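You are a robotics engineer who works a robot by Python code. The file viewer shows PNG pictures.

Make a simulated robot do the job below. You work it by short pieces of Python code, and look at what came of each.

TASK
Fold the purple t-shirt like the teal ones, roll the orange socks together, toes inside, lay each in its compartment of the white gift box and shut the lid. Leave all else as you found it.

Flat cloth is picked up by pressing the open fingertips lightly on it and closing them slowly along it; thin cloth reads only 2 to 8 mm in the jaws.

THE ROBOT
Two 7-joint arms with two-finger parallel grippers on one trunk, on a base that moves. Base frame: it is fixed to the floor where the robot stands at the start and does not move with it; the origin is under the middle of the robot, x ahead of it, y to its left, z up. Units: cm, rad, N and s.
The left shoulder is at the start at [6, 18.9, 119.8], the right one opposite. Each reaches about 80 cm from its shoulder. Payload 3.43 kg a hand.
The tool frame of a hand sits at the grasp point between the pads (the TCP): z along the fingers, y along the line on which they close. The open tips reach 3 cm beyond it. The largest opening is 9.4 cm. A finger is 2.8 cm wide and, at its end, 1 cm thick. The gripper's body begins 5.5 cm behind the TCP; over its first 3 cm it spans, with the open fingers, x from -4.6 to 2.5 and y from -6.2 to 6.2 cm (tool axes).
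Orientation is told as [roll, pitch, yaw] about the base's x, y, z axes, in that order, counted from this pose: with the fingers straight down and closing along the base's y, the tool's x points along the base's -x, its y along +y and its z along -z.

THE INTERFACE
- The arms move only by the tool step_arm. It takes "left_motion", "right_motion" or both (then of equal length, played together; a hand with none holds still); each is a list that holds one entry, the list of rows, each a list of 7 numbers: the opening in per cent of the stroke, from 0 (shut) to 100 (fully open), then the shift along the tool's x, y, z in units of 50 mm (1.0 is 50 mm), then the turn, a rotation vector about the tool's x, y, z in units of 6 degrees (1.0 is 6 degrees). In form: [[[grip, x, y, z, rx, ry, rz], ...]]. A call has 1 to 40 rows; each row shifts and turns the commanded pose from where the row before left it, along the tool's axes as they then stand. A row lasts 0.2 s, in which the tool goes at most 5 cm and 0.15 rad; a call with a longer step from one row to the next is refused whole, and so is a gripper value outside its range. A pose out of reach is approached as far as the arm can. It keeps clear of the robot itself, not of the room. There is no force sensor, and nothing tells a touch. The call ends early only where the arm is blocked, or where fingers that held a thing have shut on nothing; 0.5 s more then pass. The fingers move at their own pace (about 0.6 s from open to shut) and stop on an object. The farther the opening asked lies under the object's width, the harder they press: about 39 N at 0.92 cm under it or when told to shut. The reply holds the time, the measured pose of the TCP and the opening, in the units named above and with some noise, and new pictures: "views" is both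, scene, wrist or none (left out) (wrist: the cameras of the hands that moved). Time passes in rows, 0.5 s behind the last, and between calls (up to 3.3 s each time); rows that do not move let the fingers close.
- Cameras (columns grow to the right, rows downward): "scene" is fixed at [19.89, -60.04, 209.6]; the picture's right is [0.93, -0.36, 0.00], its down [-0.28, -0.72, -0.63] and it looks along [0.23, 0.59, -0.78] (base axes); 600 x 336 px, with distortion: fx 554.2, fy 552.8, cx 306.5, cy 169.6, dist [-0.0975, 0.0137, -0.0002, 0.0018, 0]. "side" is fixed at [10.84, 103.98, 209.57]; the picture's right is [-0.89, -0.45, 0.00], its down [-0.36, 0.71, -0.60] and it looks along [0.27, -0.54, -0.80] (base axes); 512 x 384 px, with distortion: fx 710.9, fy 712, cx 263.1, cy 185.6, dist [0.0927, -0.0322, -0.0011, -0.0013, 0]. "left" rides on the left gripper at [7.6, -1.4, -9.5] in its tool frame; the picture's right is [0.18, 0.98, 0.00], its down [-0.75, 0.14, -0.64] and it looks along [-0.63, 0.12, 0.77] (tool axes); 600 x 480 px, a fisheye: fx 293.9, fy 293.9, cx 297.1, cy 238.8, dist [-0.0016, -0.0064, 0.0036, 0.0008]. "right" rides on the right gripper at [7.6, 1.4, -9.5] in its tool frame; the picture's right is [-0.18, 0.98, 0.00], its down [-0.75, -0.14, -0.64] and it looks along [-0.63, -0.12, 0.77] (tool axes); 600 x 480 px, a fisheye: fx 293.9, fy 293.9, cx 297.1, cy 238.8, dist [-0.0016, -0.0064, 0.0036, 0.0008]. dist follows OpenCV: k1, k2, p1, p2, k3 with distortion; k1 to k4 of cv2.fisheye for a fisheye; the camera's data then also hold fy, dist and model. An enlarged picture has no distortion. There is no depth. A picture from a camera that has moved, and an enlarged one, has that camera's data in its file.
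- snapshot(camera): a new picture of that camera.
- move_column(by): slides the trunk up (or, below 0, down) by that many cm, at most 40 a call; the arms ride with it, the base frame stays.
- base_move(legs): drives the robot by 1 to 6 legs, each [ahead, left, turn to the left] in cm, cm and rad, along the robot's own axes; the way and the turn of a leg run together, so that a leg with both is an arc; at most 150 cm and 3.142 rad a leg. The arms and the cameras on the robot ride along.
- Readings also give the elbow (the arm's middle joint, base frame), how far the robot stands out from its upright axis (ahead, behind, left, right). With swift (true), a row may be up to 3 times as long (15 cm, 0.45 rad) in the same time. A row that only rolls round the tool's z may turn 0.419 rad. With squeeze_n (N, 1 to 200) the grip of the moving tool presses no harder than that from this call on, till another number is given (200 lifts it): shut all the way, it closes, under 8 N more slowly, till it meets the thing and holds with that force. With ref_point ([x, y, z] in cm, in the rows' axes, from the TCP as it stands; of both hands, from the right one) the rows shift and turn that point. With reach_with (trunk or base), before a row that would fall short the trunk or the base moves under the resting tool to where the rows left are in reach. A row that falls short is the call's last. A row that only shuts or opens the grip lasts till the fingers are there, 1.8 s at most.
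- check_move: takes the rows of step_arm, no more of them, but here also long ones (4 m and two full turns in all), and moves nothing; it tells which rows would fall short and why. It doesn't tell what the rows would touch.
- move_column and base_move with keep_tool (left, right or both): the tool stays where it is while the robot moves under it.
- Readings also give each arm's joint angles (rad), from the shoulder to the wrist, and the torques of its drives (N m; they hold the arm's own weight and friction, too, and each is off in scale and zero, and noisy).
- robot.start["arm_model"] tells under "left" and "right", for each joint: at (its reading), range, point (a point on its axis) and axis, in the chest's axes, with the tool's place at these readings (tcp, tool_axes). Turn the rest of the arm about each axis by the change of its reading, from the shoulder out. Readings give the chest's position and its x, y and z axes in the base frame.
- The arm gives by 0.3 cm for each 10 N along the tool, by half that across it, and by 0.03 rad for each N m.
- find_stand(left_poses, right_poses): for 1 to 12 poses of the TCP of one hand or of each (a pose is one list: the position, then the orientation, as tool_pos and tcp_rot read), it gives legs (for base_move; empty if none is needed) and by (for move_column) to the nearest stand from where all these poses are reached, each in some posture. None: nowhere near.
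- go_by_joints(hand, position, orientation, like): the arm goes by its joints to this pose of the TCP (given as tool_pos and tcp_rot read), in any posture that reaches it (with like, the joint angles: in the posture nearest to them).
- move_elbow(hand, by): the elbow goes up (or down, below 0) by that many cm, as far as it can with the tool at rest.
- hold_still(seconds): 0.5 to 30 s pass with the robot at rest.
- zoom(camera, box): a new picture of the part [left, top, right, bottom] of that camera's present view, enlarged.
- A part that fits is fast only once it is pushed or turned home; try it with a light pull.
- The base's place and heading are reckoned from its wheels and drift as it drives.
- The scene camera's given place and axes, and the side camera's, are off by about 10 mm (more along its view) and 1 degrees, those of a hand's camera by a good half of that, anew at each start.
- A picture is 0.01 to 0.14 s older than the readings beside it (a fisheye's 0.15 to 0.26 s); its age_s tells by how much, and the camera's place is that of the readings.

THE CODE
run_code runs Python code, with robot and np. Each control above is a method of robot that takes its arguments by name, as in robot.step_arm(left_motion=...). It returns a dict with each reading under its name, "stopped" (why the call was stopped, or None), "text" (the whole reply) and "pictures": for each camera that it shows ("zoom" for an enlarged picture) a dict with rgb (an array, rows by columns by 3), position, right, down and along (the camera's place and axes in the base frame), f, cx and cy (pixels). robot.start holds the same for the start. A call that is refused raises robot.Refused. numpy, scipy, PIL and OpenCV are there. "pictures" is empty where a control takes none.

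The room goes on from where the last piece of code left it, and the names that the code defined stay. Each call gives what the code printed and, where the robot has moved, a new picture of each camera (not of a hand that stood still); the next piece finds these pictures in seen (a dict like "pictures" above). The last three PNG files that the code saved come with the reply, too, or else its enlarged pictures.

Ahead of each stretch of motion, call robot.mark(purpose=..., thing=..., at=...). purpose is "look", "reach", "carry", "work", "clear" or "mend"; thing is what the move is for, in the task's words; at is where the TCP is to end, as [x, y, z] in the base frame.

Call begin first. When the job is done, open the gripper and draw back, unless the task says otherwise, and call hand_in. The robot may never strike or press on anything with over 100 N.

Request:
begin()

```text
The code runs in /workdir/runs/start0.
time_s: 0.0
left_tool_pos: [41.79, 40.05, 99.74]
left_tcp_rot: [-0.002, -0.002, -0.004]
left_finger_gap: 9.41
left_joint angles: [0.534, 0.607, 0.236, 1.7, 0.003, 0.595, -0.541]
left_joint torques: [-0.66, -12.44, -8.76, -5.11, -0.08, 0.04, 0.1]
left_elbow: [25.99, 30.7, 140.77]
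right_tool_pos: [35.01, -1.8, 95.26]
right_tcp_rot: [0.002, -0.003, 0.003]
right_finger_gap: 9.41
right_joint angles: [-0.531, 0.469, 0.463, 1.908, 0.002, 0.297, 0.525]
right_joint torques: [0.41, -9.34, -10.01, -2.12, 0.28, 0.14, -0.03]
right_elbow: [25.02, -7.82, 140.59]
trunk travel left (down, up): [-77.0, 22.0]
robot x, y, heading: [0.09, -0.22, 0.001]
stands out: [47.0, 23.0, 46.0, 28.0]
chest position: [0.17, 0.14, 119.76]
chest axes: [[1.0, 0.0, -0.0016], [0.0, 1.0, -0.0012], [0.0016, 0.0012, 1.0]]
at 0 s; pictures: scene, right, left, side
```

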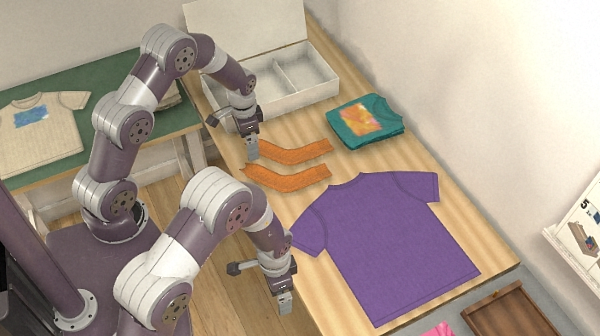

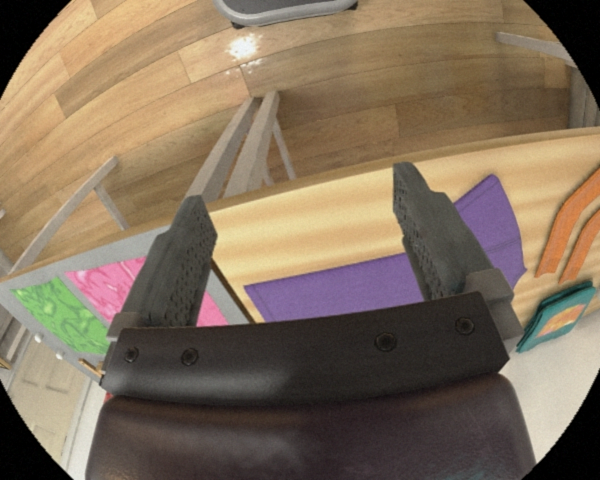

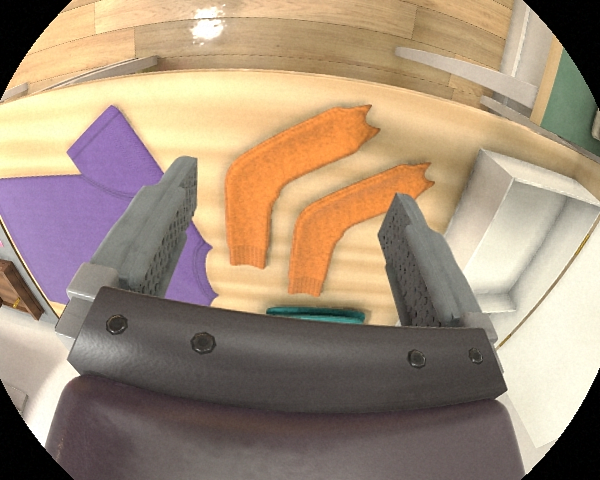

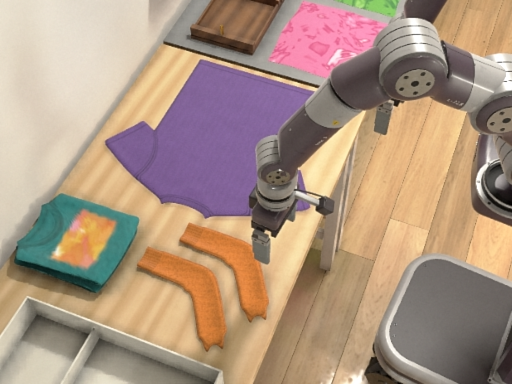

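```python
import numpy as np, cv2
from PIL import Image
print(robot.start.keys())
for k,v in robot.start['pictures'].items():
    print(k, {a:(b if a!='rgb' else b.shape) for a,b in v.items()})
print(robot.start['arm_model'])
print(robot.start['text'])
z=robot.zoom(camera='scene', box=[300,70,430,170]); print({a:(b if a!='rgb' else b.shape) for a,b in z['pictures']['zoom'].items()})
z=robot.zoom(camera='side', box=[0,170,160,310])
z=robot.zoom(camera='scene', box=[170,0,360,140])
```

```text
dict_keys(['stopped', 'text', 'time_s', 'left_tool_pos', 'left_tcp_rot', 'left_finger_gap', 'left_joint angles', 'left_joint torques', 'left_elbow', 'right_tool_pos', 'right_tcp_rot', 'right_finger_gap', 'right_joint angles', 'right_joint torques', 'right_elbow', 'trunk travel left (down, up)', 'robot x, y, heading', 'stands out', 'chest position', 'chest axes', 'pictures', 'arm_model'])
scene {'position': array([ 19.89, -60.04, 209.6 ]), 'right': array([ 0.9319, -0.3626,  0.    ]), 'down': array([-0.2813, -0.7229, -0.6311]), 'along': array([ 0.2288,  0.5882, -0.7757]), 'f': 554.2, 'cx': 306.5, 'cy': 169.6, 'fy': 552.8, 'dist': array([-0.0975,  0.0137, -0.0002,  0.0018,  0.    ]), 'model': 'radial', 'age_s': 0.015, 'rgb': (336, 600, 3)}
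right {'position': array([ 27.27,  -0.36, 104.74]), 'right': array([0.1807, 0.9835, 0.0039]), 'down': array([ 0.7526, -0.1409,  0.6432]), 'along': array([ 0.6332, -0.1132, -0.7657]), 'f': 293.9, 'cx': 297.1, 'cy': 238.8, 'fy': 293.9, 'dist': array([-0.0016, -0.0064,  0.0036,  0.0008]), 'model': 'fisheye', 'age_s': 0.2, 'rgb': (480, 600, 3)}
left {'position': array([ 34.18,  38.7 , 109.26]), 'right': array([-1.805e-01,  9.836e-01, -9.000e-04]), 'down': array([0.7537, 0.1389, 0.6423]), 'along': array([ 0.6319,  0.1153, -0.7665]), 'f': 293.9, 'cx': 297.1, 'cy': 238.8, 'fy': 293.9, 'dist': array([-0.0016, -0.0064,  0.0036,  0.0008]), 'model': 'fisheye', 'age_s': 0.174, 'rgb': (480, 600, 3)}
side {'position': array([ 10.84, 103.98, 209.57]), 'right': array([-0.8925, -0.451 ,  0.    ]), 'down': array([-0.36  ,  0.7126, -0.6021]), 'along': array([ 0.2715, -0.5374, -0.7984]), 'f': 710.9, 'cx': 263.1, 'cy': 185.6, 'fy': 712.0, 'dist': array([ 0.0927, -0.0322, -0.0011, -0.0013,  0.    ]), 'model': 'radial', 'age_s': 0.018, 'rgb': (384, 512, 3)}
{'left': {'at': [0.53494, 0.60825, 0.23562, 1.69995, 0.00401, 0.59533, -0.54175], 'range': [[-2.25147, 2.25147], [-0.31416, 2.70526], [-0.45379, 1.65806], [0.03491, 2.56563], [-2.86234, 2.86234], [-2.00713, 0.95993], [-3.00197, 3.00197]], 'point': [[5.83, 18.75, -9.93], [5.81, 18.74, 0.07], [13.6, 23.35, 13.12], [25.77, 30.56, 21.11], [32.44, 34.51, 15.92], [41.37, 39.8, 0.74], [41.4, 39.81, -6.26]], 'axis': [[-0.0016, -0.0012, 1.0], [-0.5097, 0.8603, 0.0002], [-0.5097, 0.8603, 0.0002], [-0.5097, 0.8603, 0.0002], [-0.4855, -0.2879, 0.8255], [-0.5126, 0.8586, -0.002], [-0.0048, -0.0005, 1.0]], 'slides': [False, False, False, False, False, False, False], 'tcp': [41.47, 39.81, -19.76], 'tool_axes': [[-1.0, 0.0036, -0.0048], [0.0036, 1.0, 0.0005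], [0.0048, 0.0005, -1.0]]}, 'right': {'at': [-0.53075, 0.46897, 0.46321, 1.90677, 0.00227, 0.29618, 0.52534], 'range': [[-2.25147, 2.25147], [-0.31416, 2.70526], [-0.45379, 1.65806], [0.03491, 2.56563], [-2.86234, 2.86234], [-2.00713, 0.95993], [-3.00197, 3.00197]], 'point': [[5.83, -19.02, -9.97], [5.81, -19.03, 0.03], [11.98, -15.41, 14.2], [24.74, -7.92, 20.91], [29.83, -4.93, 13.69], [34.59, -2.14, -3.85], [34.63, -2.1, -10.85]], 'axis': [[0.0016, 0.0012, -1.0], [-0.5062, 0.8624, 0.0002], [-0.5062, 0.8624, 0.0002], [-0.5062, 0.8624, 0.0002], [0.2584, 0.152, -0.954], [-0.5044, 0.8635, 0.0009], [0.0067, 0.005, -1.0]], 'slides': [False, False, False, False, False, False, False], 'tcp': [34.72, -2.03, -24.35], 'tool_axes': [[-1.0, -0.0033, -0.0067], [-0.0034, 1.0, 0.0049], [0.0067, 0.005, -1.0]]}}
time_s: 0.0
left_tool_pos: [41.79, 40.05, 99.74]
left_tcp_rot: [-0.002, -0.002, -0.004]
left_finger_gap: 9.41
left_joint angles: [0.534, 0.607, 0.236, 1.7, 0.003, 0.595, -0.541]
left_joint torques: [-0.66, -12.44, -8.76, -5.11, -0.08, 0.04, 0.1]
left_elbow: [25.99, 30.7, 140.77]
right_tool_pos: [35.01, -1.8, 95.26]
right_tcp_rot: [0.002, -0.003, 0.003]
right_finger_gap: 9.41
right_joint angles: [-0.531, 0.469, 0.463, 1.908, 0.002, 0.297, 0.525]
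right_joint torques: [0.41, -9.34, -10.01, -2.12, 0.28, 0.14, -0.03]
right_elbow: [25.02, -7.82, 140.59]
trunk travel left (down, up): [-77.0, 22.0]
robot x, y, heading: [0.09, -0.22, 0.001]
stands out: [47.0, 23.0, 46.0, 28.0]
chest position: [0.17, 0.14, 119.76]
chest axes: [[1.0, 0.0, -0.0016], [0.0, 1.0, -0.0012], [0.0016, 0.0012, 1.0]]
{'position': array([ 19.89, -60.04, 209.6 ]), 'right': array([ 0.9319, -0.3626,  0.    ]), 'down': array([-0.2813, -0.7229, -0.6311]), 'along': array([ 0.2288,  0.5882, -0.7757]), 'f': 1821.1, 'cx': 106.3, 'cy': 330.4, 'age_s': 0.015, 'rgb': (332, 600, 3)}
at 0 s; pictures: 002_zoom.png, 003_zoom.png, 004_zoom.png
```

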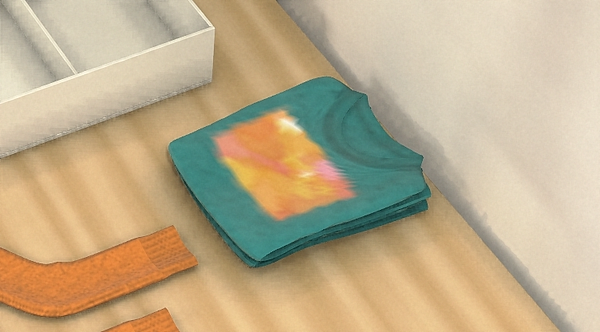

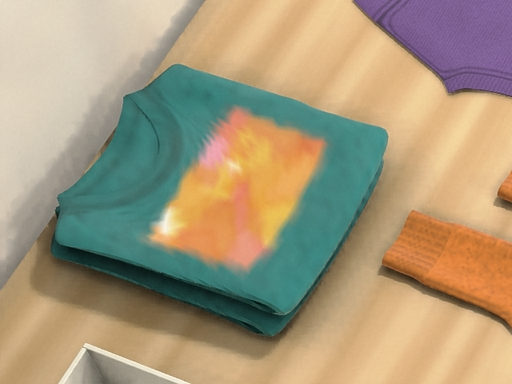

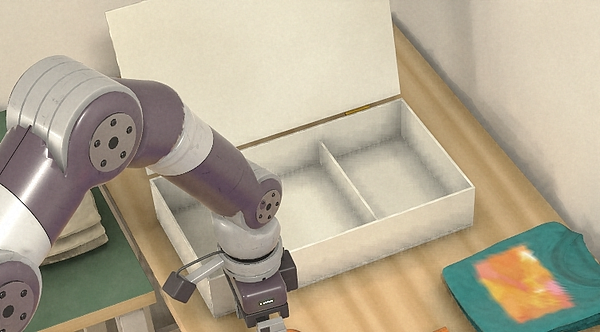

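```python
z=robot.zoom(camera='scene', box=[270,150,510,336])
z=robot.zoom(camera='side', box=[90,40,340,230])
z=robot.zoom(camera='side', box=[0,200,290,384])
```

```text
at 0 s; pictures: 005_zoom.png, 006_zoom.png, 007_zoom.png
```

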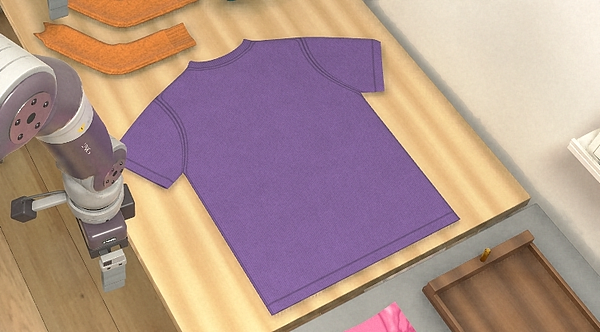

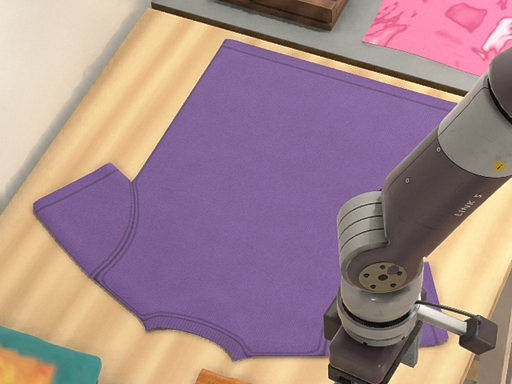

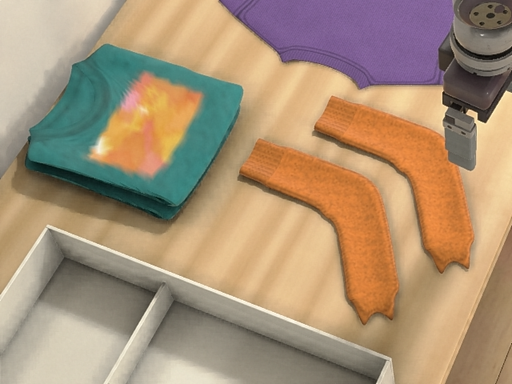

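```python
def K_of(c): return np.array([[c['f'],0,c['cx']],[0,c.get('fy',c['f']),c['cy']],[0,0,1.]])
def R_of(c): return np.array([c['right'],c['down'],c['along']],float)
def ray(c,u,v):
    p=np.array([[[u,v]]],float)
    m=c.get('model')
    if m=='fisheye':
        x=(u-c['cx'])/c['f']; y=(v-c['cy'])/c['fy']; td=np.hypot(x,y); k=c['dist']; t=td
        for _ in range(20): t=td/(1+k[0]*t**2+k[1]*t**4+k[2]*t**6+k[3]*t**8)
        d=np.array([x/td*np.sin(t),y/td*np.sin(t),np.cos(t)]) if td>1e-9 else np.array([0,0,1.])
    elif m=='radial':
        q=cv2.undistortPoints(p,K_of(c),np.array(c['dist']))[0,0]; d=np.array([q[0],q[1],1.])
    else:
        d=np.array([(u-c['cx'])/c['f'],(v-c['cy'])/c.get('fy',c['f']),1.])
    d=R_of(c).T@d
    return np.array(c['position'],float), d/np.linalg.norm(d)
def proj(c,P):
    P=np.atleast_2d(np.array(P,float)); Q=(P-c['position'])@R_of(c).T
    m=c.get('model')
    if m=='fisheye':
        r=np.hypot(Q[:,0],Q[:,1]); t=np.arctan2(r,Q[:,2]); k=c['dist']
        td=t*(1+k[0]*t**2+k[1]*t**4+k[2]*t**6+k[3]*t**8); r=np.maximum(r,1e-9)
        return np.stack([c['cx']+c['f']*td*Q[:,0]/r, c['cy']+c['fy']*td*Q[:,1]/r],1)
    x=Q[:,0]/Q[:,2]; y=Q[:,1]/Q[:,2]
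    if m=='radial':
        k1,k2,p1,p2,k3=c['dist']; r2=x*x+y*y; s=1+k1*r2+k2*r2**2+k3*r2**3
        x,y=x*s+2*p1*x*y+p2*(r2+2*x*x), y*s+p1*(r2+2*y*y)+2*p2*x*y
    return np.stack([c['cx']+c['f']*x,c['cy']+c.get('fy',c['f'])*y],1)
def onz(c,u,v,z):
    o,d=ray(c,u,v); return o+d*(z-o[2])/d[2]
def tri(*obs):
    A=np.zeros((3,3));b=np.zeros(3);rs=[ray(*o) for o in obs]
    for o,d in rs:
        M=np.eye(3)-np.outer(d,d);A+=M;b+=M@o
    P=np.linalg.solve(A,b)
    return P,[float(np.linalg.norm(np.cross(P-o,d))) for o,d in rs]
np.set_printoptions(precision=2,suppress=True,linewidth=160)
S0=robot.start['pictures']
Zs=robot.zoom(camera='scene', box=[270,150,510,336])['pictures']['zoom']
Zd=robot.zoom(camera='side', box=[90,40,340,230])['pictures']['zoom']
Zd2=robot.zoom(camera='side', box=[0,200,290,384])['pictures']['zoom']
Zs2=robot.zoom(camera='scene', box=[170,0,360,140])['pictures']['zoom']
Zs3=robot.zoom(camera='scene', box=[300,70,430,170])['pictures']['zoom']
print('hem far',tri((Zs,460,219),(Zd,226,39)))
print('sleeve far top',tri((Zs,380,40),(Zd,33,207)))
print('sleeve far low',tri((Zs,384,91),(Zd,111,163)))
print('armpit far',tri((Zs,361,93),(Zd,134,181)))
print('neck far',tri((Zs,246,39),(Zd,146,331)))
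print('neck near',tri((Zs,191,61),(Zd,235,361)))
print('box corner far front',tri((Zs2,474,187),(Zd2,49,226)))
print('box divider front',tri((Zs2,377,219),(Zd2,164,283)))
L0=S0['left'];R0=S0['right']
print('neck near L',tri((Zs,191,61),(Zd,235,361),(L0,212,247)))
print('neck far L',tri((Zs,246,39),(Zd,146,331),(L0,219,296)))
print('hem near',tri((Zs,272,314),(R0,244,286)))
print('sleeve near low',tri((Zs,168,188),(L0,67,152)))
print('sleeve near top',tri((Zd,448,341),(L0,114,105),(R0,494,174)))
print('sock1 cuff', tri((Zd2,314,128),(L0,265,268)), tri((Zd2,332,96),(L0,231,264)))
print('sock2 cuff', tri((Zd2,239,173),(L0,320,296),(Zs3,198,263)), tri((Zd2,258,139),(L0,289,292),(Zs3,174,226)))
print('box near front',tri((Zd2,391,358),(L0,481,149)))
```

```text
hem far (array([ 87.76, -12.01,  80.85]), [0.082979417055425, 0.08297941705542115])
sleeve far top (array([94.06, 22.54, 80.41]), [0.08895098175208282, 0.08895098175205296])
sleeve far low (array([89.31, 12.76, 80.66]), [0.06513499711362793, 0.06513499711362215])
armpit far (array([85.54, 13.82, 80.51]), [0.05026071827533389, 0.05026071827533713])
neck far (array([73.03, 31.5 , 79.82]), [0.04624025459580525, 0.04624025459577415])
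neck near (array([62.32, 30.54, 79.79]), [0.0732872937122489, 0.07328729371223729])
box corner far front (array([80.38, 65.51, 87.12]), [0.15458205189327978, 0.15458205189328084])
box divider front (array([65.64, 65.2 , 86.28]), [0.28155722129448274, 0.28155722129450034])
neck near L (array([62.42, 31.04, 79.5 ]), [0.2493811026047204, 0.585386540904934, 0.727058652988265])
neck far L (array([73.13, 31.99, 79.59]), [0.2751828536769717, 0.5555409176349901, 0.729475360146297])
hem near (array([ 56.65, -13.66,  77.46]), [0.4283030703455475, 0.4283030703455417])
sleeve near low (array([49.88,  9.77, 78.71]), [0.015936382901235533, 0.01593638290123807])
sleeve near top (array([42.73, 18.77, 80.02]), [0.7988741784230717, 0.7970727788321413, 0.12265182875016857])
sock1 cuff (array([63.44, 39.27, 81.46]), [0.4159581696643046, 0.41595816966428806]) (array([63.86, 34.41, 81.3 ]), [0.5524118383262497, 0.5524118383262435])
sock2 cuff (array([70.46, 47.11, 77.61]), [0.7104342450268558, 2.4091544235117377, 1.9378300183980477]) (array([67.43, 44.15, 82.99]), [0.7092000886175843, 1.3905314714652026, 1.0024785898540869])
box near front (array([40.74, 60.37, 82.43]), [0.6944906715610532, 0.6944906715610624])
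at 0 s; pictures: 010_zoom.png, 011_zoom.png, 012_zoom.png
```

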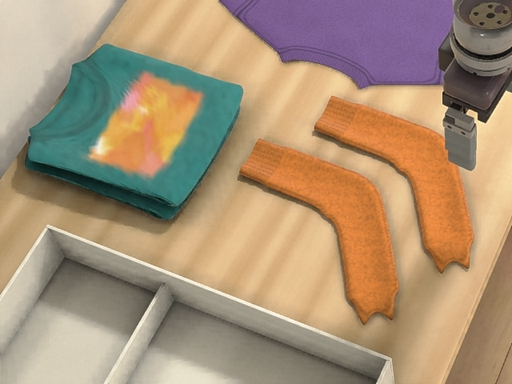

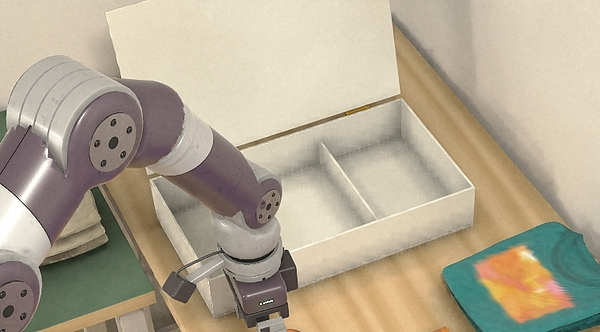

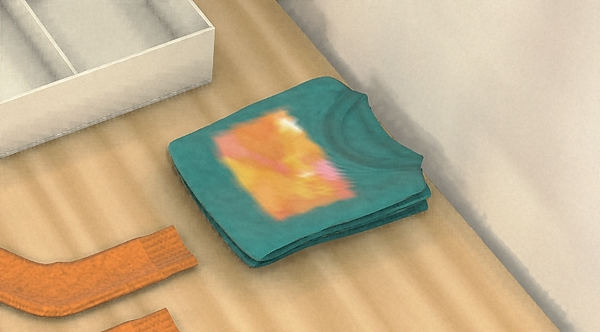

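```python
from PIL import ImageDraw
def ortho(c,z,x0,x1,y0,y1,s=8,grid=5,pts=None):
    # image: up = +x, left = +y
    H=int((x1-x0)*s);W=int((y1-y0)*s)
    xs=x1-(np.arange(H)+.5)/s; ys=y1-(np.arange(W)+.5)/s
    X,Y=np.meshgrid(xs,ys,indexing='ij')
    P=np.stack([X.ravel(),Y.ravel(),np.full(X.size,z)],1)
    uv=proj(c,P).astype(np.float32)
    im=cv2.remap(np.ascontiguousarray(c['rgb']),uv[:,0].reshape(H,W),uv[:,1].reshape(H,W),cv2.INTER_CUBIC)
    im=Image.fromarray(im); d=ImageDraw.Draw(im,'RGBA')
    if grid:
        for x in np.arange(np.ceil(x0/grid)*grid,x1,grid):
            d.line([(0,(x1-x)*s),(W,(x1-x)*s)],fill=(0,0,0,60)); d.text((2,(x1-x)*s),'%g'%x,fill=(0,0,255,255))
        for y in np.arange(np.ceil(y0/grid)*grid,y1,grid):
            d.line([((y1-y)*s,0),((y1-y)*s,H)],fill=(0,0,0,60)); d.text(((y1-y)*s+2,2),'%g'%y,fill=(255,0,0,255))
    if pts is not None:
        for p in pts:
            u,v=(y1-p[1])*s,(x1-p[0])*s; d.ellipse([u-3,v-3,u+3,v+3],outline=(255,0,0,255))
    return im
ortho(S0['scene'],79.5,30,105,-25,105,8).save('a.png')
ortho(S0['side'],79.5,30,105,-25,105,8).save('b.png')
ortho(S0['left'],79.5,30,105,-25,105,8).save('c.png')
```

```text
at 0 s; pictures: a.png, b.png, c.png
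```

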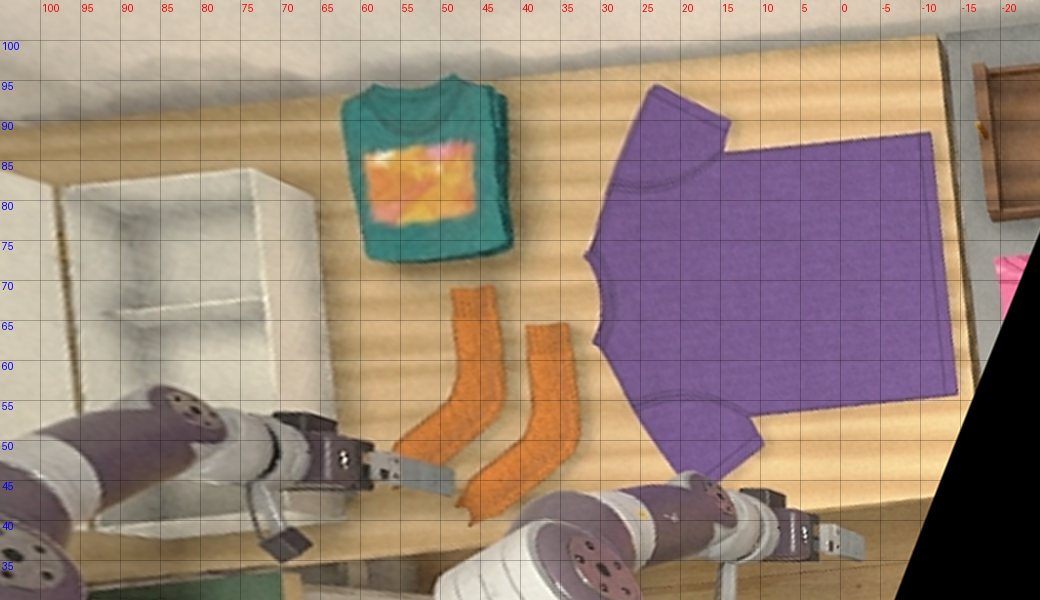

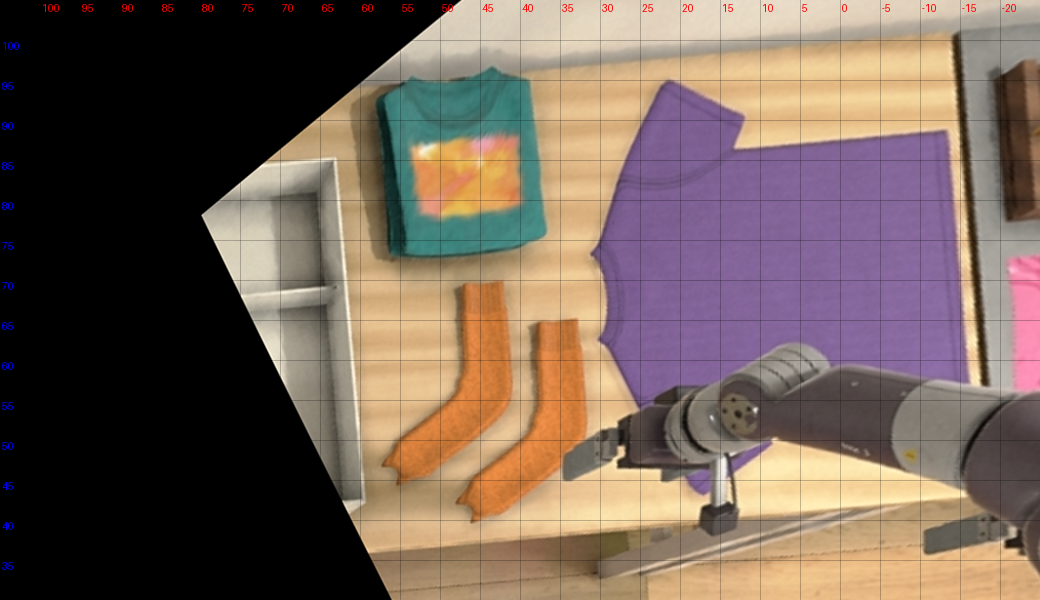

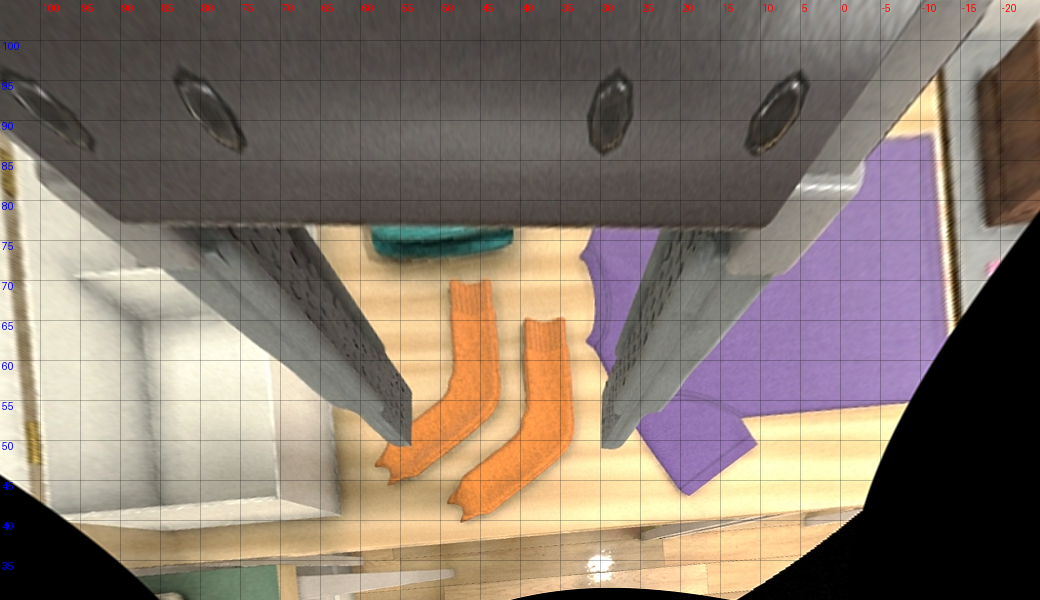

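```python
z=robot.zoom(camera='left', box=[210,80,470,310])
z=robot.zoom(camera='side', box=[260,130,512,384])
z=robot.zoom(camera='right', box=[130,0,430,240])
for z_ in (15,25,35): print(z_, onz(S0['side'],420,255,z_), onz(S0['side'],375,345,z_), onz(S0['right'],235,25,z_),onz(S0['right'],350,8,z_))
print('leg foot', onz(S0['side'],326,268,0), onz(S0['right'],262,93,0))
print('leg foot left', onz(S0['left'],395,50,0), onz(S0['left'],160,58,0),onz(S0['left'],480,98,0), onz(S0['scene'],190,185,0))
```

```text
15 [ 20.01 -24.85  15.  ] [21.6  10.22 15.  ] [ 20.6  -16.62  15.  ] [21.47 16.08 15.  ]
25 [ 19.54 -18.22  25.  ] [21.05 15.04 25.  ] [ 21.35 -14.81  25.  ] [22.12 14.25 25.  ]
35 [ 19.06 -11.6   35.  ] [20.5  19.86 35.  ] [ 22.09 -13.    35.  ] [22.76 12.42 35.  ]
leg foot [ 47.3  -15.51   0.  ] [ 45.99 -15.88   0.  ]
leg foot left [31.21 73.68 -0.  ] [ 47.26 -10.8    0.  ] [ 36.7  115.21   0.  ] [ 26.21 110.25   0.  ]
at 0 s; pictures: 013_zoom.png, 014_zoom.png, 015_zoom.png
```

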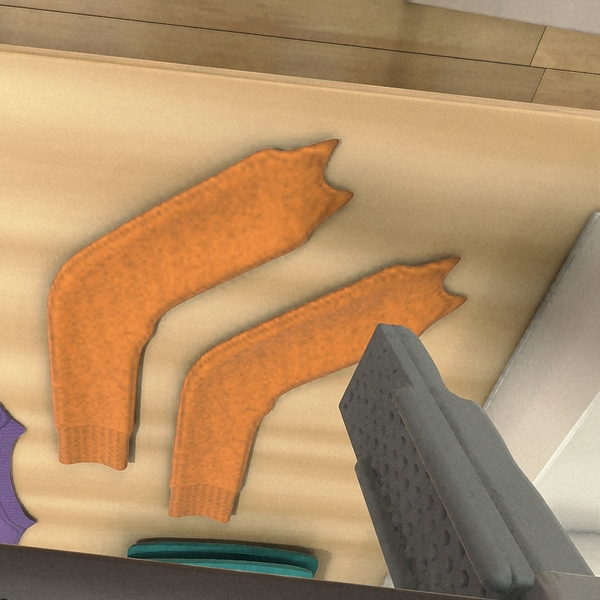

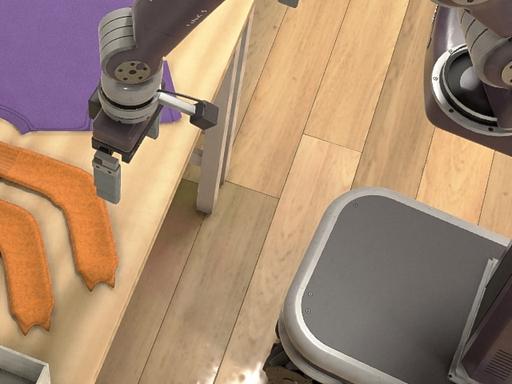

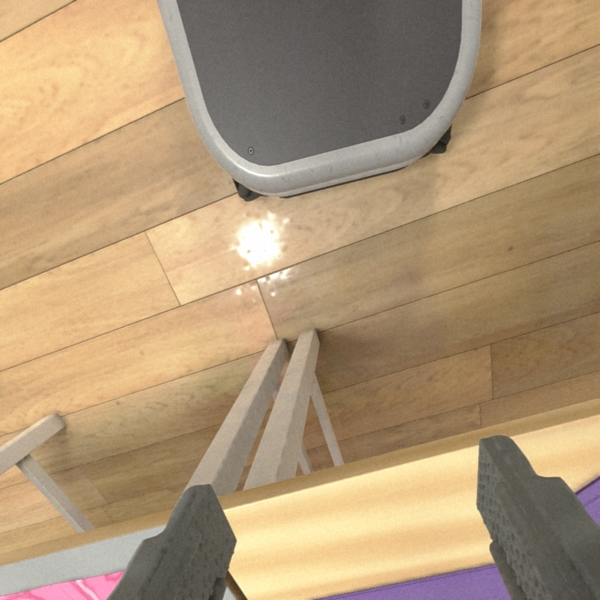

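```python
from scipy.spatial.transform import Rotation as Rot
from scipy.optimize import least_squares
def zoom_at(cam,P,half,base=None):
    c=base if base is not None else robot.snapshot(camera=cam)['pictures'][cam]
    u,v=proj(c,P)[0]; H,W=c['rgb'].shape[:2]
    l=int(np.clip(u-half,0,W-2*half)); t=int(np.clip(v-half,0,H-2*half))
    return robot.zoom(camera=cam,box=[l,t,l+2*half,t+2*half])['pictures']['zoom']
def purple(rgb):
    h=cv2.cvtColor(np.ascontiguousarray(rgb),cv2.COLOR_RGB2HSV)
    return (h[...,0]>122)&(h[...,0]<150)&(h[...,1]>55)
def orange(rgb):
    h=cv2.cvtColor(np.ascontiguousarray(rgb),cv2.COLOR_RGB2HSV)
    return (h[...,0]>5)&(h[...,0]<16)&(h[...,1]>165)&(h[...,2]>90)
feats={ # approx xy, outward dir, cams
'hemF':((88.5,-12),(1,-1),['scene','side','left']),
'hemN':((55.5,-14.3),(-1,-1),['scene','right']),
'slFt':((94.6,22.5),(1,0.35),['scene','side']),
'slFl':((90,13),(0.35,-1),['scene','side']),
'nkF':((73.2,31.7),(0,1),['scene','side','left']),
'nkN':((62.3,31),(0,1),['scene','side','left']),
'slNt':((43.2,18),(-1,0.1),['side','left','right']),
'slNl':((49.6,9.7),(-0.1,-1),['scene','left']),
}
OBS=[];tiles=[]
for n,(xy,dr,cams) in feats.items():
    for cam in cams:
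        c=zoom_at(cam,[xy[0],xy[1],79.5],28,S0[cam])
        m=purple(cv2.GaussianBlur(c['rgb'],(0,0),1.5)).astype(np.uint8)
        m=cv2.morphologyEx(m,cv2.MORPH_OPEN,np.ones((3,3),np.uint8))
        vs,us=np.nonzero(m)
        D=np.stack([(us-c['cx'])/c['f'],(vs-c['cy'])/c['f'],np.ones(len(us))],1)@R_of(c)
        P=c['position']+D*((79.5-c['position'][2])/D[:,2])[:,None]
        ok=np.hypot(P[:,0]-xy[0],P[:,1]-xy[1])<3
        if not ok.any(): print('none',n,cam); continue
        sc=np.where(ok,P[:,:2]@np.array(dr),-1e9); i=np.argmax(sc)
        OBS.append((n,cam,ray(c,us[i],vs[i])[1])); print(n,cam,P[i])
        im=c['rgb'].copy(); cv2.circle(im,(int(us[i]),int(vs[i])),8,(255,0,0),2)
        tiles.append(cv2.resize(im,(180,180),interpolation=cv2.INTER_AREA))
while len(tiles)%7: tiles.append(np.zeros((180,180,3),np.uint8))
Image.fromarray(np.vstack([np.hstack(tiles[i:i+7]) for i in range(0,len(tiles),7)])).save('a.png')
G={}
for cam,h in (('scene','left'),('scene','right'),('side','left'),('side','right')):
    G[cam,h]=zoom_at(cam,np.array(robot.start[h+'_tool_pos'])+[0,0,2],28,S0[cam])
    print(cam,h,G[cam,h]['rgb'].shape)
def tipsq(h,r):
    p=np.array(r[h+'_tool_pos']); out=[]
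    for sy in (-1,1):
        for yy in (4.7,5.7):
            for xx in (-1.4,1.4): out.append(p+[xx,sy*yy,-3])
    return np.array(out)
ims=[]
for (cam,h),c in G.items():
    im=c['rgb'].copy()
    for u,v in proj(c,tipsq(h,robot.start)): cv2.circle(im,(int(u),int(v)),2,(255,0,0),-1)
    ims.append(cv2.resize(im,(500,500),interpolation=cv2.INTER_CUBIC))
Image.fromarray(np.hstack(ims[:2])).save('b.png');Image.fromarray(np.hstack(ims[2:])).save('c.png')
```

```text
hemF scene [ 88.4  -11.39  79.5 ]
hemF side [ 88.48 -13.08  79.5 ]
hemF left [ 88.14 -11.34  79.5 ]
hemN scene [ 55.67 -14.75  79.5 ]
hemN right [ 54.9  -12.53  79.5 ]
slFt scene [94.36 22.84 79.5 ]
slFt side [94.78 21.49 79.5 ]
slFl scene [89.85 13.55 79.5 ]
slFl side [90.12 11.97 79.5 ]
nkF scene [72.84 31.79 79.5 ]
nkF side [73.21 31.2  79.5 ]
nkF left [73.1  32.65 79.5 ]
nkN scene [62.36 30.73 79.5 ]
nkN side [62.41 30.3  79.5 ]
nkN left [62.3  31.86 79.5 ]
slNt side [42.97 17.11 79.5 ]
slNt left [43.07 18.92 79.5 ]
slNt right [42.87 18.78 79.5 ]
slNl scene [49.58  9.38 79.5 ]
slNl left [49.53 10.4  79.5 ]
scene left (332, 600, 3)
scene right (332, 600, 3)
side left (384, 512, 3)
side right (384, 512, 3)
at 0 s; pictures: a.png, b.png, c.png
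```

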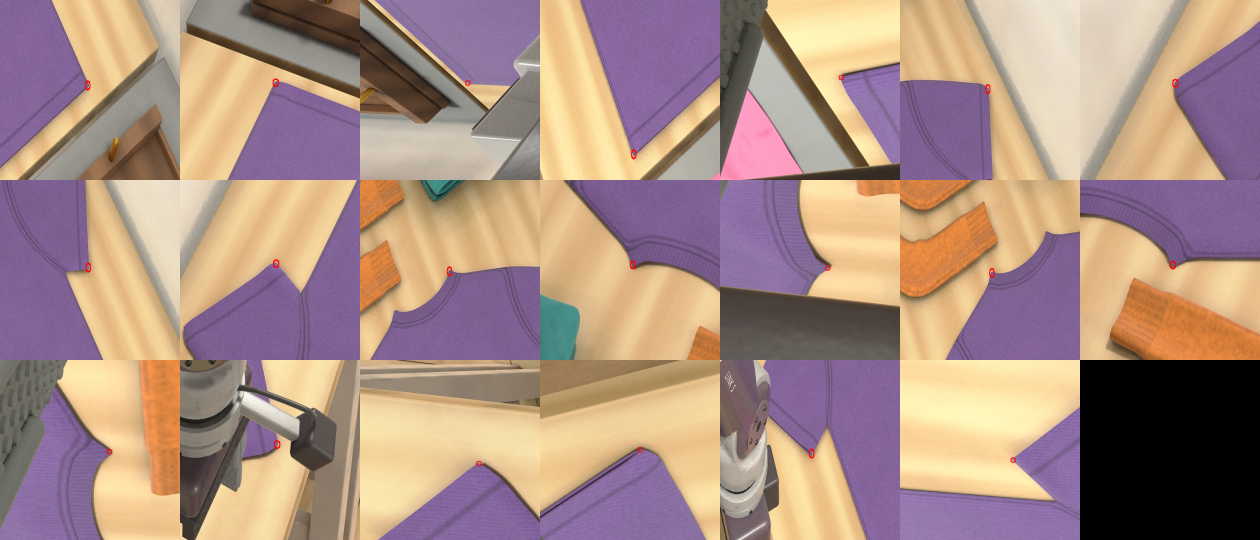

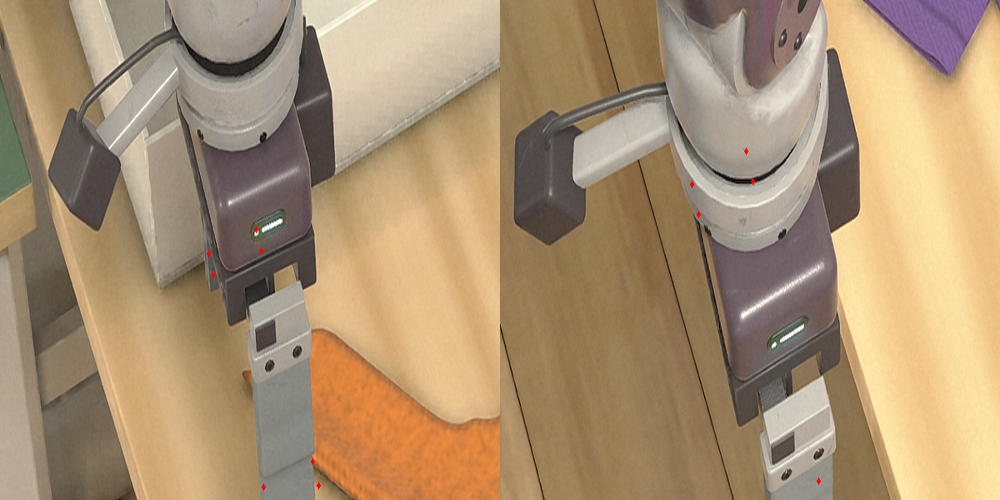

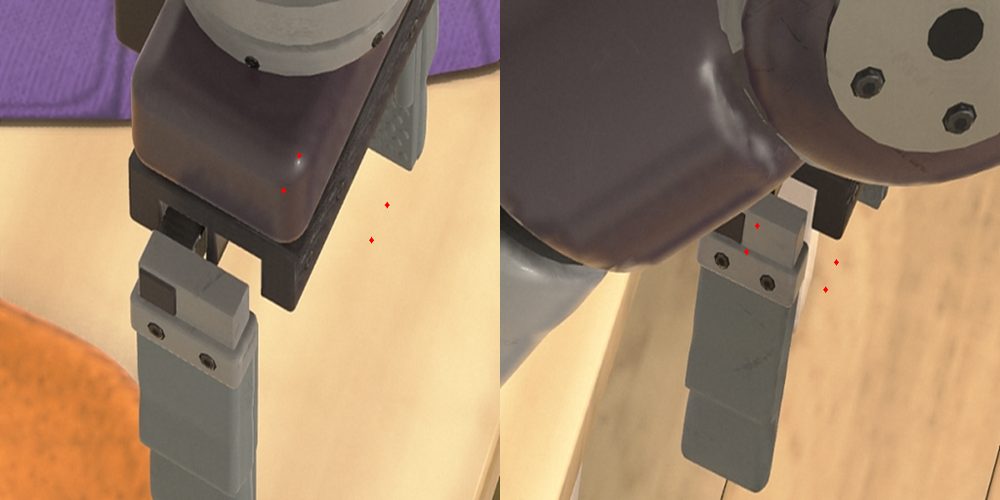

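```python
def tipcorners(h,r,sy,gap=9.41):
    p=np.array(r[h+'_tool_pos']); return np.array([p+[xx,sy*(gap/2+1.0),-3] for xx in (-1.4,1.4)])
ims=[];G={}
for cam,h,sy in (('scene','left',-1),('scene','right',-1),('side','left',1),('side','right',1)):
    P=tipcorners(h,robot.start,sy)
    c=zoom_at(cam,P.mean(0),24,S0[cam]); G[cam,h]=c
    im=c['rgb'].copy(); print(cam,h,proj(c,P))
    for u,v in proj(c,P): cv2.circle(im,(int(u),int(v)),2,(255,0,0),-1)
    ims.append(im)
Image.fromarray(np.hstack(ims[:2])).save('b.png');Image.fromarray(np.hstack(ims[2:])).save('c.png')
```

```text
scene left [[271.93 181.26]
 [340.68 161.33]]
scene right [[266.35 185.72]
 [344.96 157.37]]
side left [[315.47 221.4 ]
 [205.84 173.09]]
side right [[305.23 210.57]
 [208.4  174.96]]
at 0 s; pictures: b.png, c.png
```

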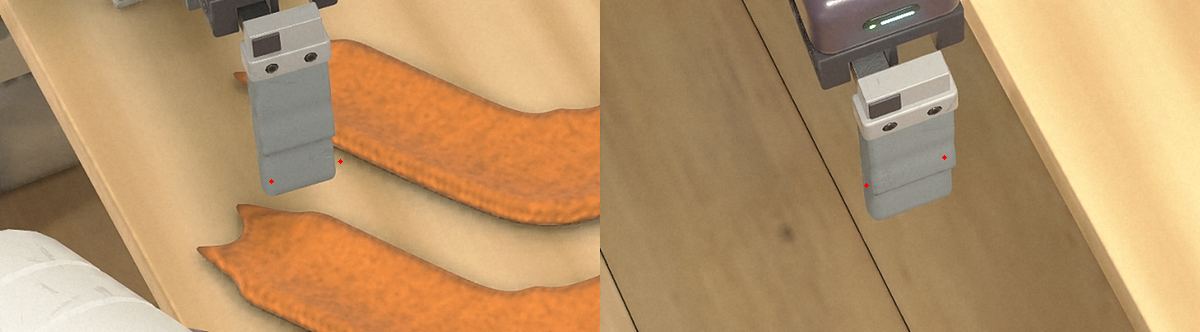

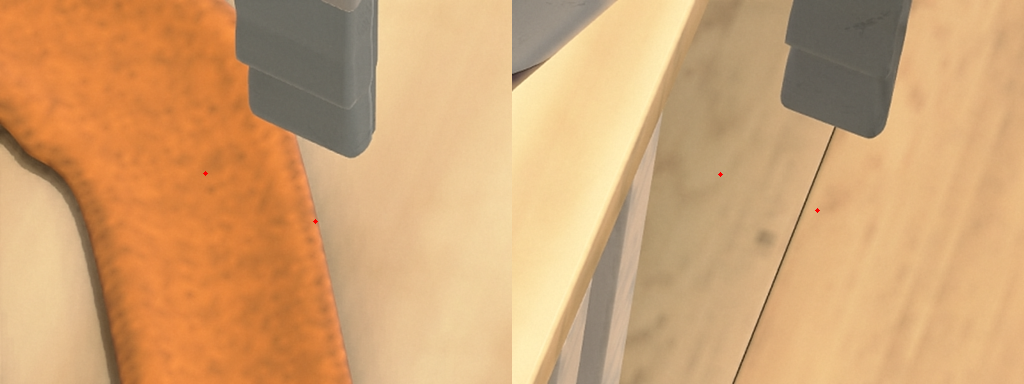

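```python
R0m=np.diag([-1.,1,-1])
def Rtool(rpy): return Rot.from_euler('xyz',rpy).as_matrix()@R0m
def rpy_of(R): return Rot.from_matrix(R@R0m.T).as_euler('xyz')
TIP=[]
for (cam,h,sy,uv) in (('scene','left',-1,(300,187)),('scene','right',-1,(311.5,209.5)),('side','left',1,(304.5,137)),('side','right',1,(317.5,122.5))):
    TIP.append((cam,tipcorners(h,robot.start,sy).mean(0),ray(G[cam,h],*uv)[1]))
cams=['scene','side','left','right']; names=list(feats)
def solve(zfix=None):
    def res(x):
        out=[];C={}
        for i,cam in enumerate(cams):
            dp=x[6*i:6*i+3];dr=x[6*i+3:6*i+6];k=1 if i<2 else 0.6
            C[cam]=(S0[cam]['position']+dp,Rot.from_rotvec(dr).as_matrix())
            out+=list(dp/(0.8*k))+list(dr/(0.012*k))
        z=x[24]
        if zfix: out.append((z-zfix)/0.03)
        for n,cam,d in OBS:
            j=names.index(n);P=np.array([x[25+2*j],x[26+2*j],z]);o,R=C[cam]
            out+=list(np.cross(P-o,R@d)/0.13)
        for cam,P,d in TIP:
            o,R=C[cam]; out+=list(np.cross(P-o,R@d)/0.3)
        return np.array(out)
    x0=np.r_[np.zeros(24),79.5,np.array([feats[n][0] for n in names]).ravel()]
    s=least_squares(res,x0); cov=np.linalg.inv(s.jac.T@s.jac)
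    return s,np.sqrt(np.diag(cov))
s,sd=solve(); x=s.x
print('cost',s.cost,'z',x[24],sd[24])
for i,cam in enumerate(cams): print(cam,x[6*i:6*i+3],np.degrees(x[6*i+3:6*i+6]))
for j,n in enumerate(names): print(n,x[25+2*j:27+2*j],sd[25+2*j:27+2*j])
```

```text
cost 7.820779117186622 z 78.73976799192933 0.27862021519349517
scene [ 0.38  0.6  -0.33] [ 0.3   0.27 -0.4 ]
side [ 0.38  0.06 -0.42] [0.62 0.07 0.31]
left [ 0.26  0.15 -0.43] [0.31 0.11 0.49]
right [-0.09 -0.31  0.24] [-0.06 -0.03 -0.2 ]
hemF [ 88.69 -10.42] [0.33 0.32]
hemN [ 55.9 -13.5] [0.24 0.25]
slFt [94.98 23.88] [0.34 0.33]
slFl [90.34 14.5 ] [0.32 0.31]
nkF [73.56 33.25] [0.26 0.25]
nkN [62.88 32.3 ] [0.23 0.22]
slNt [43.49 19.16] [0.19 0.21]
slNl [49.99 10.77] [0.2  0.22]
at 0 s; pictures: none, as the robot has not moved
```

```python
CORR={}
def setcorr(x):
    for i,cam in enumerate(cams):
        dp=x[6*i:6*i+3];Rd=Rot.from_rotvec(x[6*i+3:6*i+6]).as_matrix();Rc=R_of(S0[cam])
        CORR[cam]=(Rc@dp, Rc@Rd@Rc.T)   # in camera axes
setcorr(x)
def fix(c,cam):
    c=dict(c);Rc=R_of(c);dp,Rd=CORR[cam]
    c['position']=np.array(c['position'])+Rc.T@dp
    Rn=(Rc.T@Rd).T; c['right'],c['down'],c['along']=Rn
    return c
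def zoomf(cam,box): return fix(robot.zoom(camera=cam,box=[int(b) for b in box])['pictures']['zoom'],cam)
def snap(cam): return fix(robot.snapshot(camera=cam)['pictures'][cam],cam)
F0={k:fix(v,k) for k,v in S0.items()}
zs2,zs3,zd2=fix(Zs2,'scene'),fix(Zs3,'scene'),fix(Zd2,'side')
print('box far front',tri((zs2,474,187),(zd2,49,226)))
print('divider front',tri((zs2,377,219),(zd2,164,283)))
print('box near front',tri((zd2,391,358),(F0['left'],513,178)))
print('teal c1',tri((zs3,168,146),(zd2,172,207)),'c2',tri((zs3,258,262),(zd2,242,86)),'c3',tri((zs3,328,77),(zd2,27,158)),'c4',tri((zs3,429,190),(zd2,104,44)))
zl=zoomf('left',[420,120,600,330])
Image.fromarray(zl['rgb']).save('a.png')
zb=zoomf('scene',[230,20,350,120]);Image.fromarray(zb['rgb']).save('b.png')
zc=zoomf('scene',[170,0,330,90]);Image.fromarray(zc['rgb']).save('c.png')
```

```text
box far front (array([81.19, 67.23, 86.14]), [0.16018028845094456, 0.1601802884509203])
divider front (array([66.31, 66.92, 85.51]), [0.005895796704706809, 0.005895796704704238])
box near front (array([40.83, 63.38, 85.91]), [0.007498097927149018, 0.007498097927143991])
teal c1 (array([72.52, 57.65, 81.64]), [0.10755418515616337, 0.10755418515618934]) c2 (array([74.32, 40.27, 81.87]), [0.15441035805053188, 0.15441035805051895]) c3 (array([91.1 , 60.15, 82.13]), [0.022271753660420893, 0.02227175366044014]) c4 (array([93.35, 42.61, 81.65]), [0.0530365722547963, 0.053036572254769015])
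at 0 s; pictures: a.png, b.png, c.png
```

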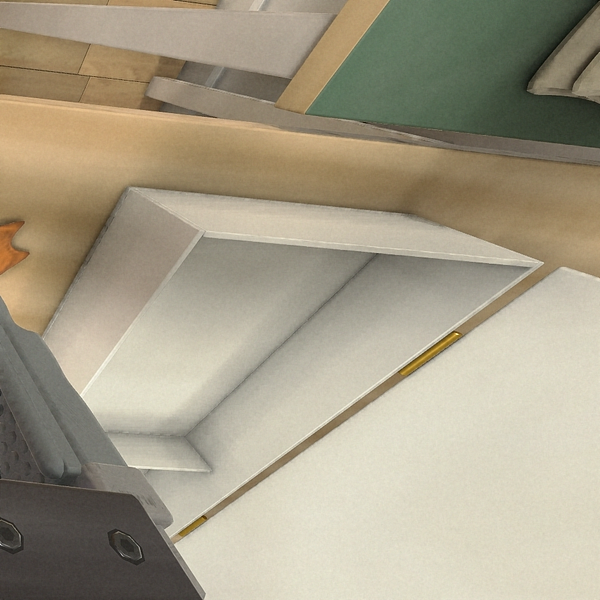

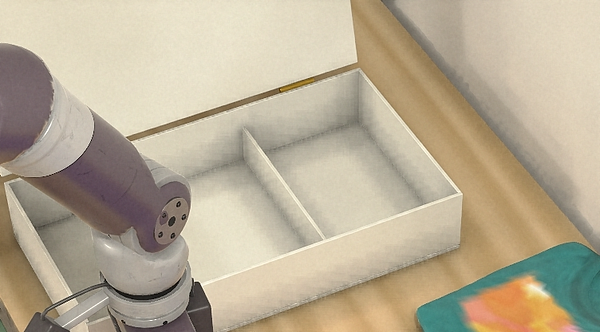

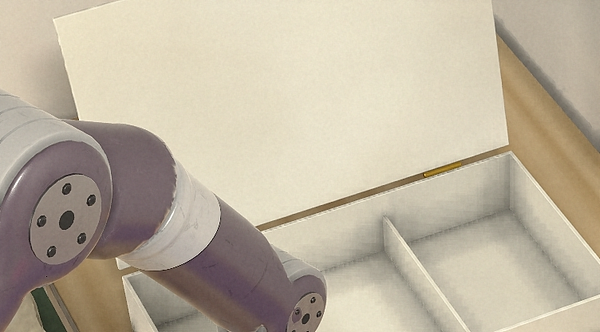

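```python
print('near back',onz(zl,543,263,86),onz(zb,4,182,86),tri((zl,543,263),(zb,4,182)))
print('near front',onz(zl,202,232,86),'bottom',onz(zl,130,187,78.5))
print('far back',onz(zb,360,68,86),'far front',onz(zb,462,194,86),'bottom',onz(zb,460,245,78.5))
print('div',onz(zb,243,127,85.4),onz(zb,324,239,85.4),onz(zl,212,471,85.4))
# lid corner near top: lies in the plane of the near side of the box
o,d=ray(zc,53,19)
for z_ in (100,103,106,109): print('lid top near',o+d*(z_-o[2])/d[2])
print('lid bottom', tri((zl,562,267),(zc,119,268)))
# shirt frame
SP={n:x[25+2*j:27+2*j] for j,n in enumerate(names)}
hem=(SP['hemF']+SP['hemN'])/2; nk=(SP['nkF']+SP['nkN'])/2
el=(nk-hem)/np.linalg.norm(nk-hem); ea=np.array([el[1],-el[0]])
print('hem',hem,'el',el,'yaw',np.degrees(np.arctan2(ea[1],ea[0])))
for n,p in SP.items(): print(n,(p-hem)@ea,(p-hem)@el)
zz=fix(Zs,'scene'); 
for n,uv in (('armpitF',(361,93)),('armpitN',(183,173)),('shF',(302,38)),('shN',(156,98))):
    p=onz(zz,*uv,78.7)[:2]; print(n,p,(p-hem)@ea,(p-hem)@el)
ortho(F0['scene'],81.8,65,100,32,67,16).save('a.png')
ortho(F0['side'],81.8,65,100,32,67,16).save('b.png')
ortho(fix(Zd2,'side'),79.2,35,75,28,66,16).save('c.png')
```

```text
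near back [38.6  85.86 86.  ] [38.68 86.67 86.  ] (array([38.79, 87.76, 85.08]), [0.0256239135922511, 0.02562391359224147])
near front [40.77 63.38 86.  ] bottom [40.79 63.58 78.5 ]
far back [79.48 90.31 86.  ] far front [81.49 67.33 86.  ] bottom [81.78 67.77 78.5 ]
div [64.55 86.4  85.4 ] [66.29 66.96 85.4 ] [62.84 84.71 85.4 ]
lid top near [ 39.86 108.35 100.  ]
lid top near [ 39.32 103.74 103.  ]
lid top near [ 38.78  99.14 106.  ]
lid top near [ 38.24  94.53 109.  ]
lid bottom (array([38.72, 88.4 , 85.53]), [0.039241555812328154, 0.03924155581232026])
hem [ 72.29 -11.96] el [-0.09  1.  ] yaw 5.207505941548887
hemF 16.468495061020676 0.0458080453485952
hemN -16.46849506102067 -0.0458080453485941
slFt 25.84825180573473 33.63118802126854
slFl 20.37769597388046 24.715146471375604
nkF 5.3623747673609286 44.90559297926337
nkN -5.362374767360922 44.9257921406653
slNt -25.857659142863778 33.60779973982129
slNl -20.146929003749236 24.66240680149793
armpitF [86.65 15.56] 16.79747809476571 26.106009202167375
armpitN [53.26 12.41] -16.742629461408047 25.99453593772423
shF [83.   29.73] 14.445546176513421 40.54249040667396
shN [54.7  27.32] -13.960569970285135 40.716879931053974
at 0 s; pictures: a.png, b.png, c.png
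```

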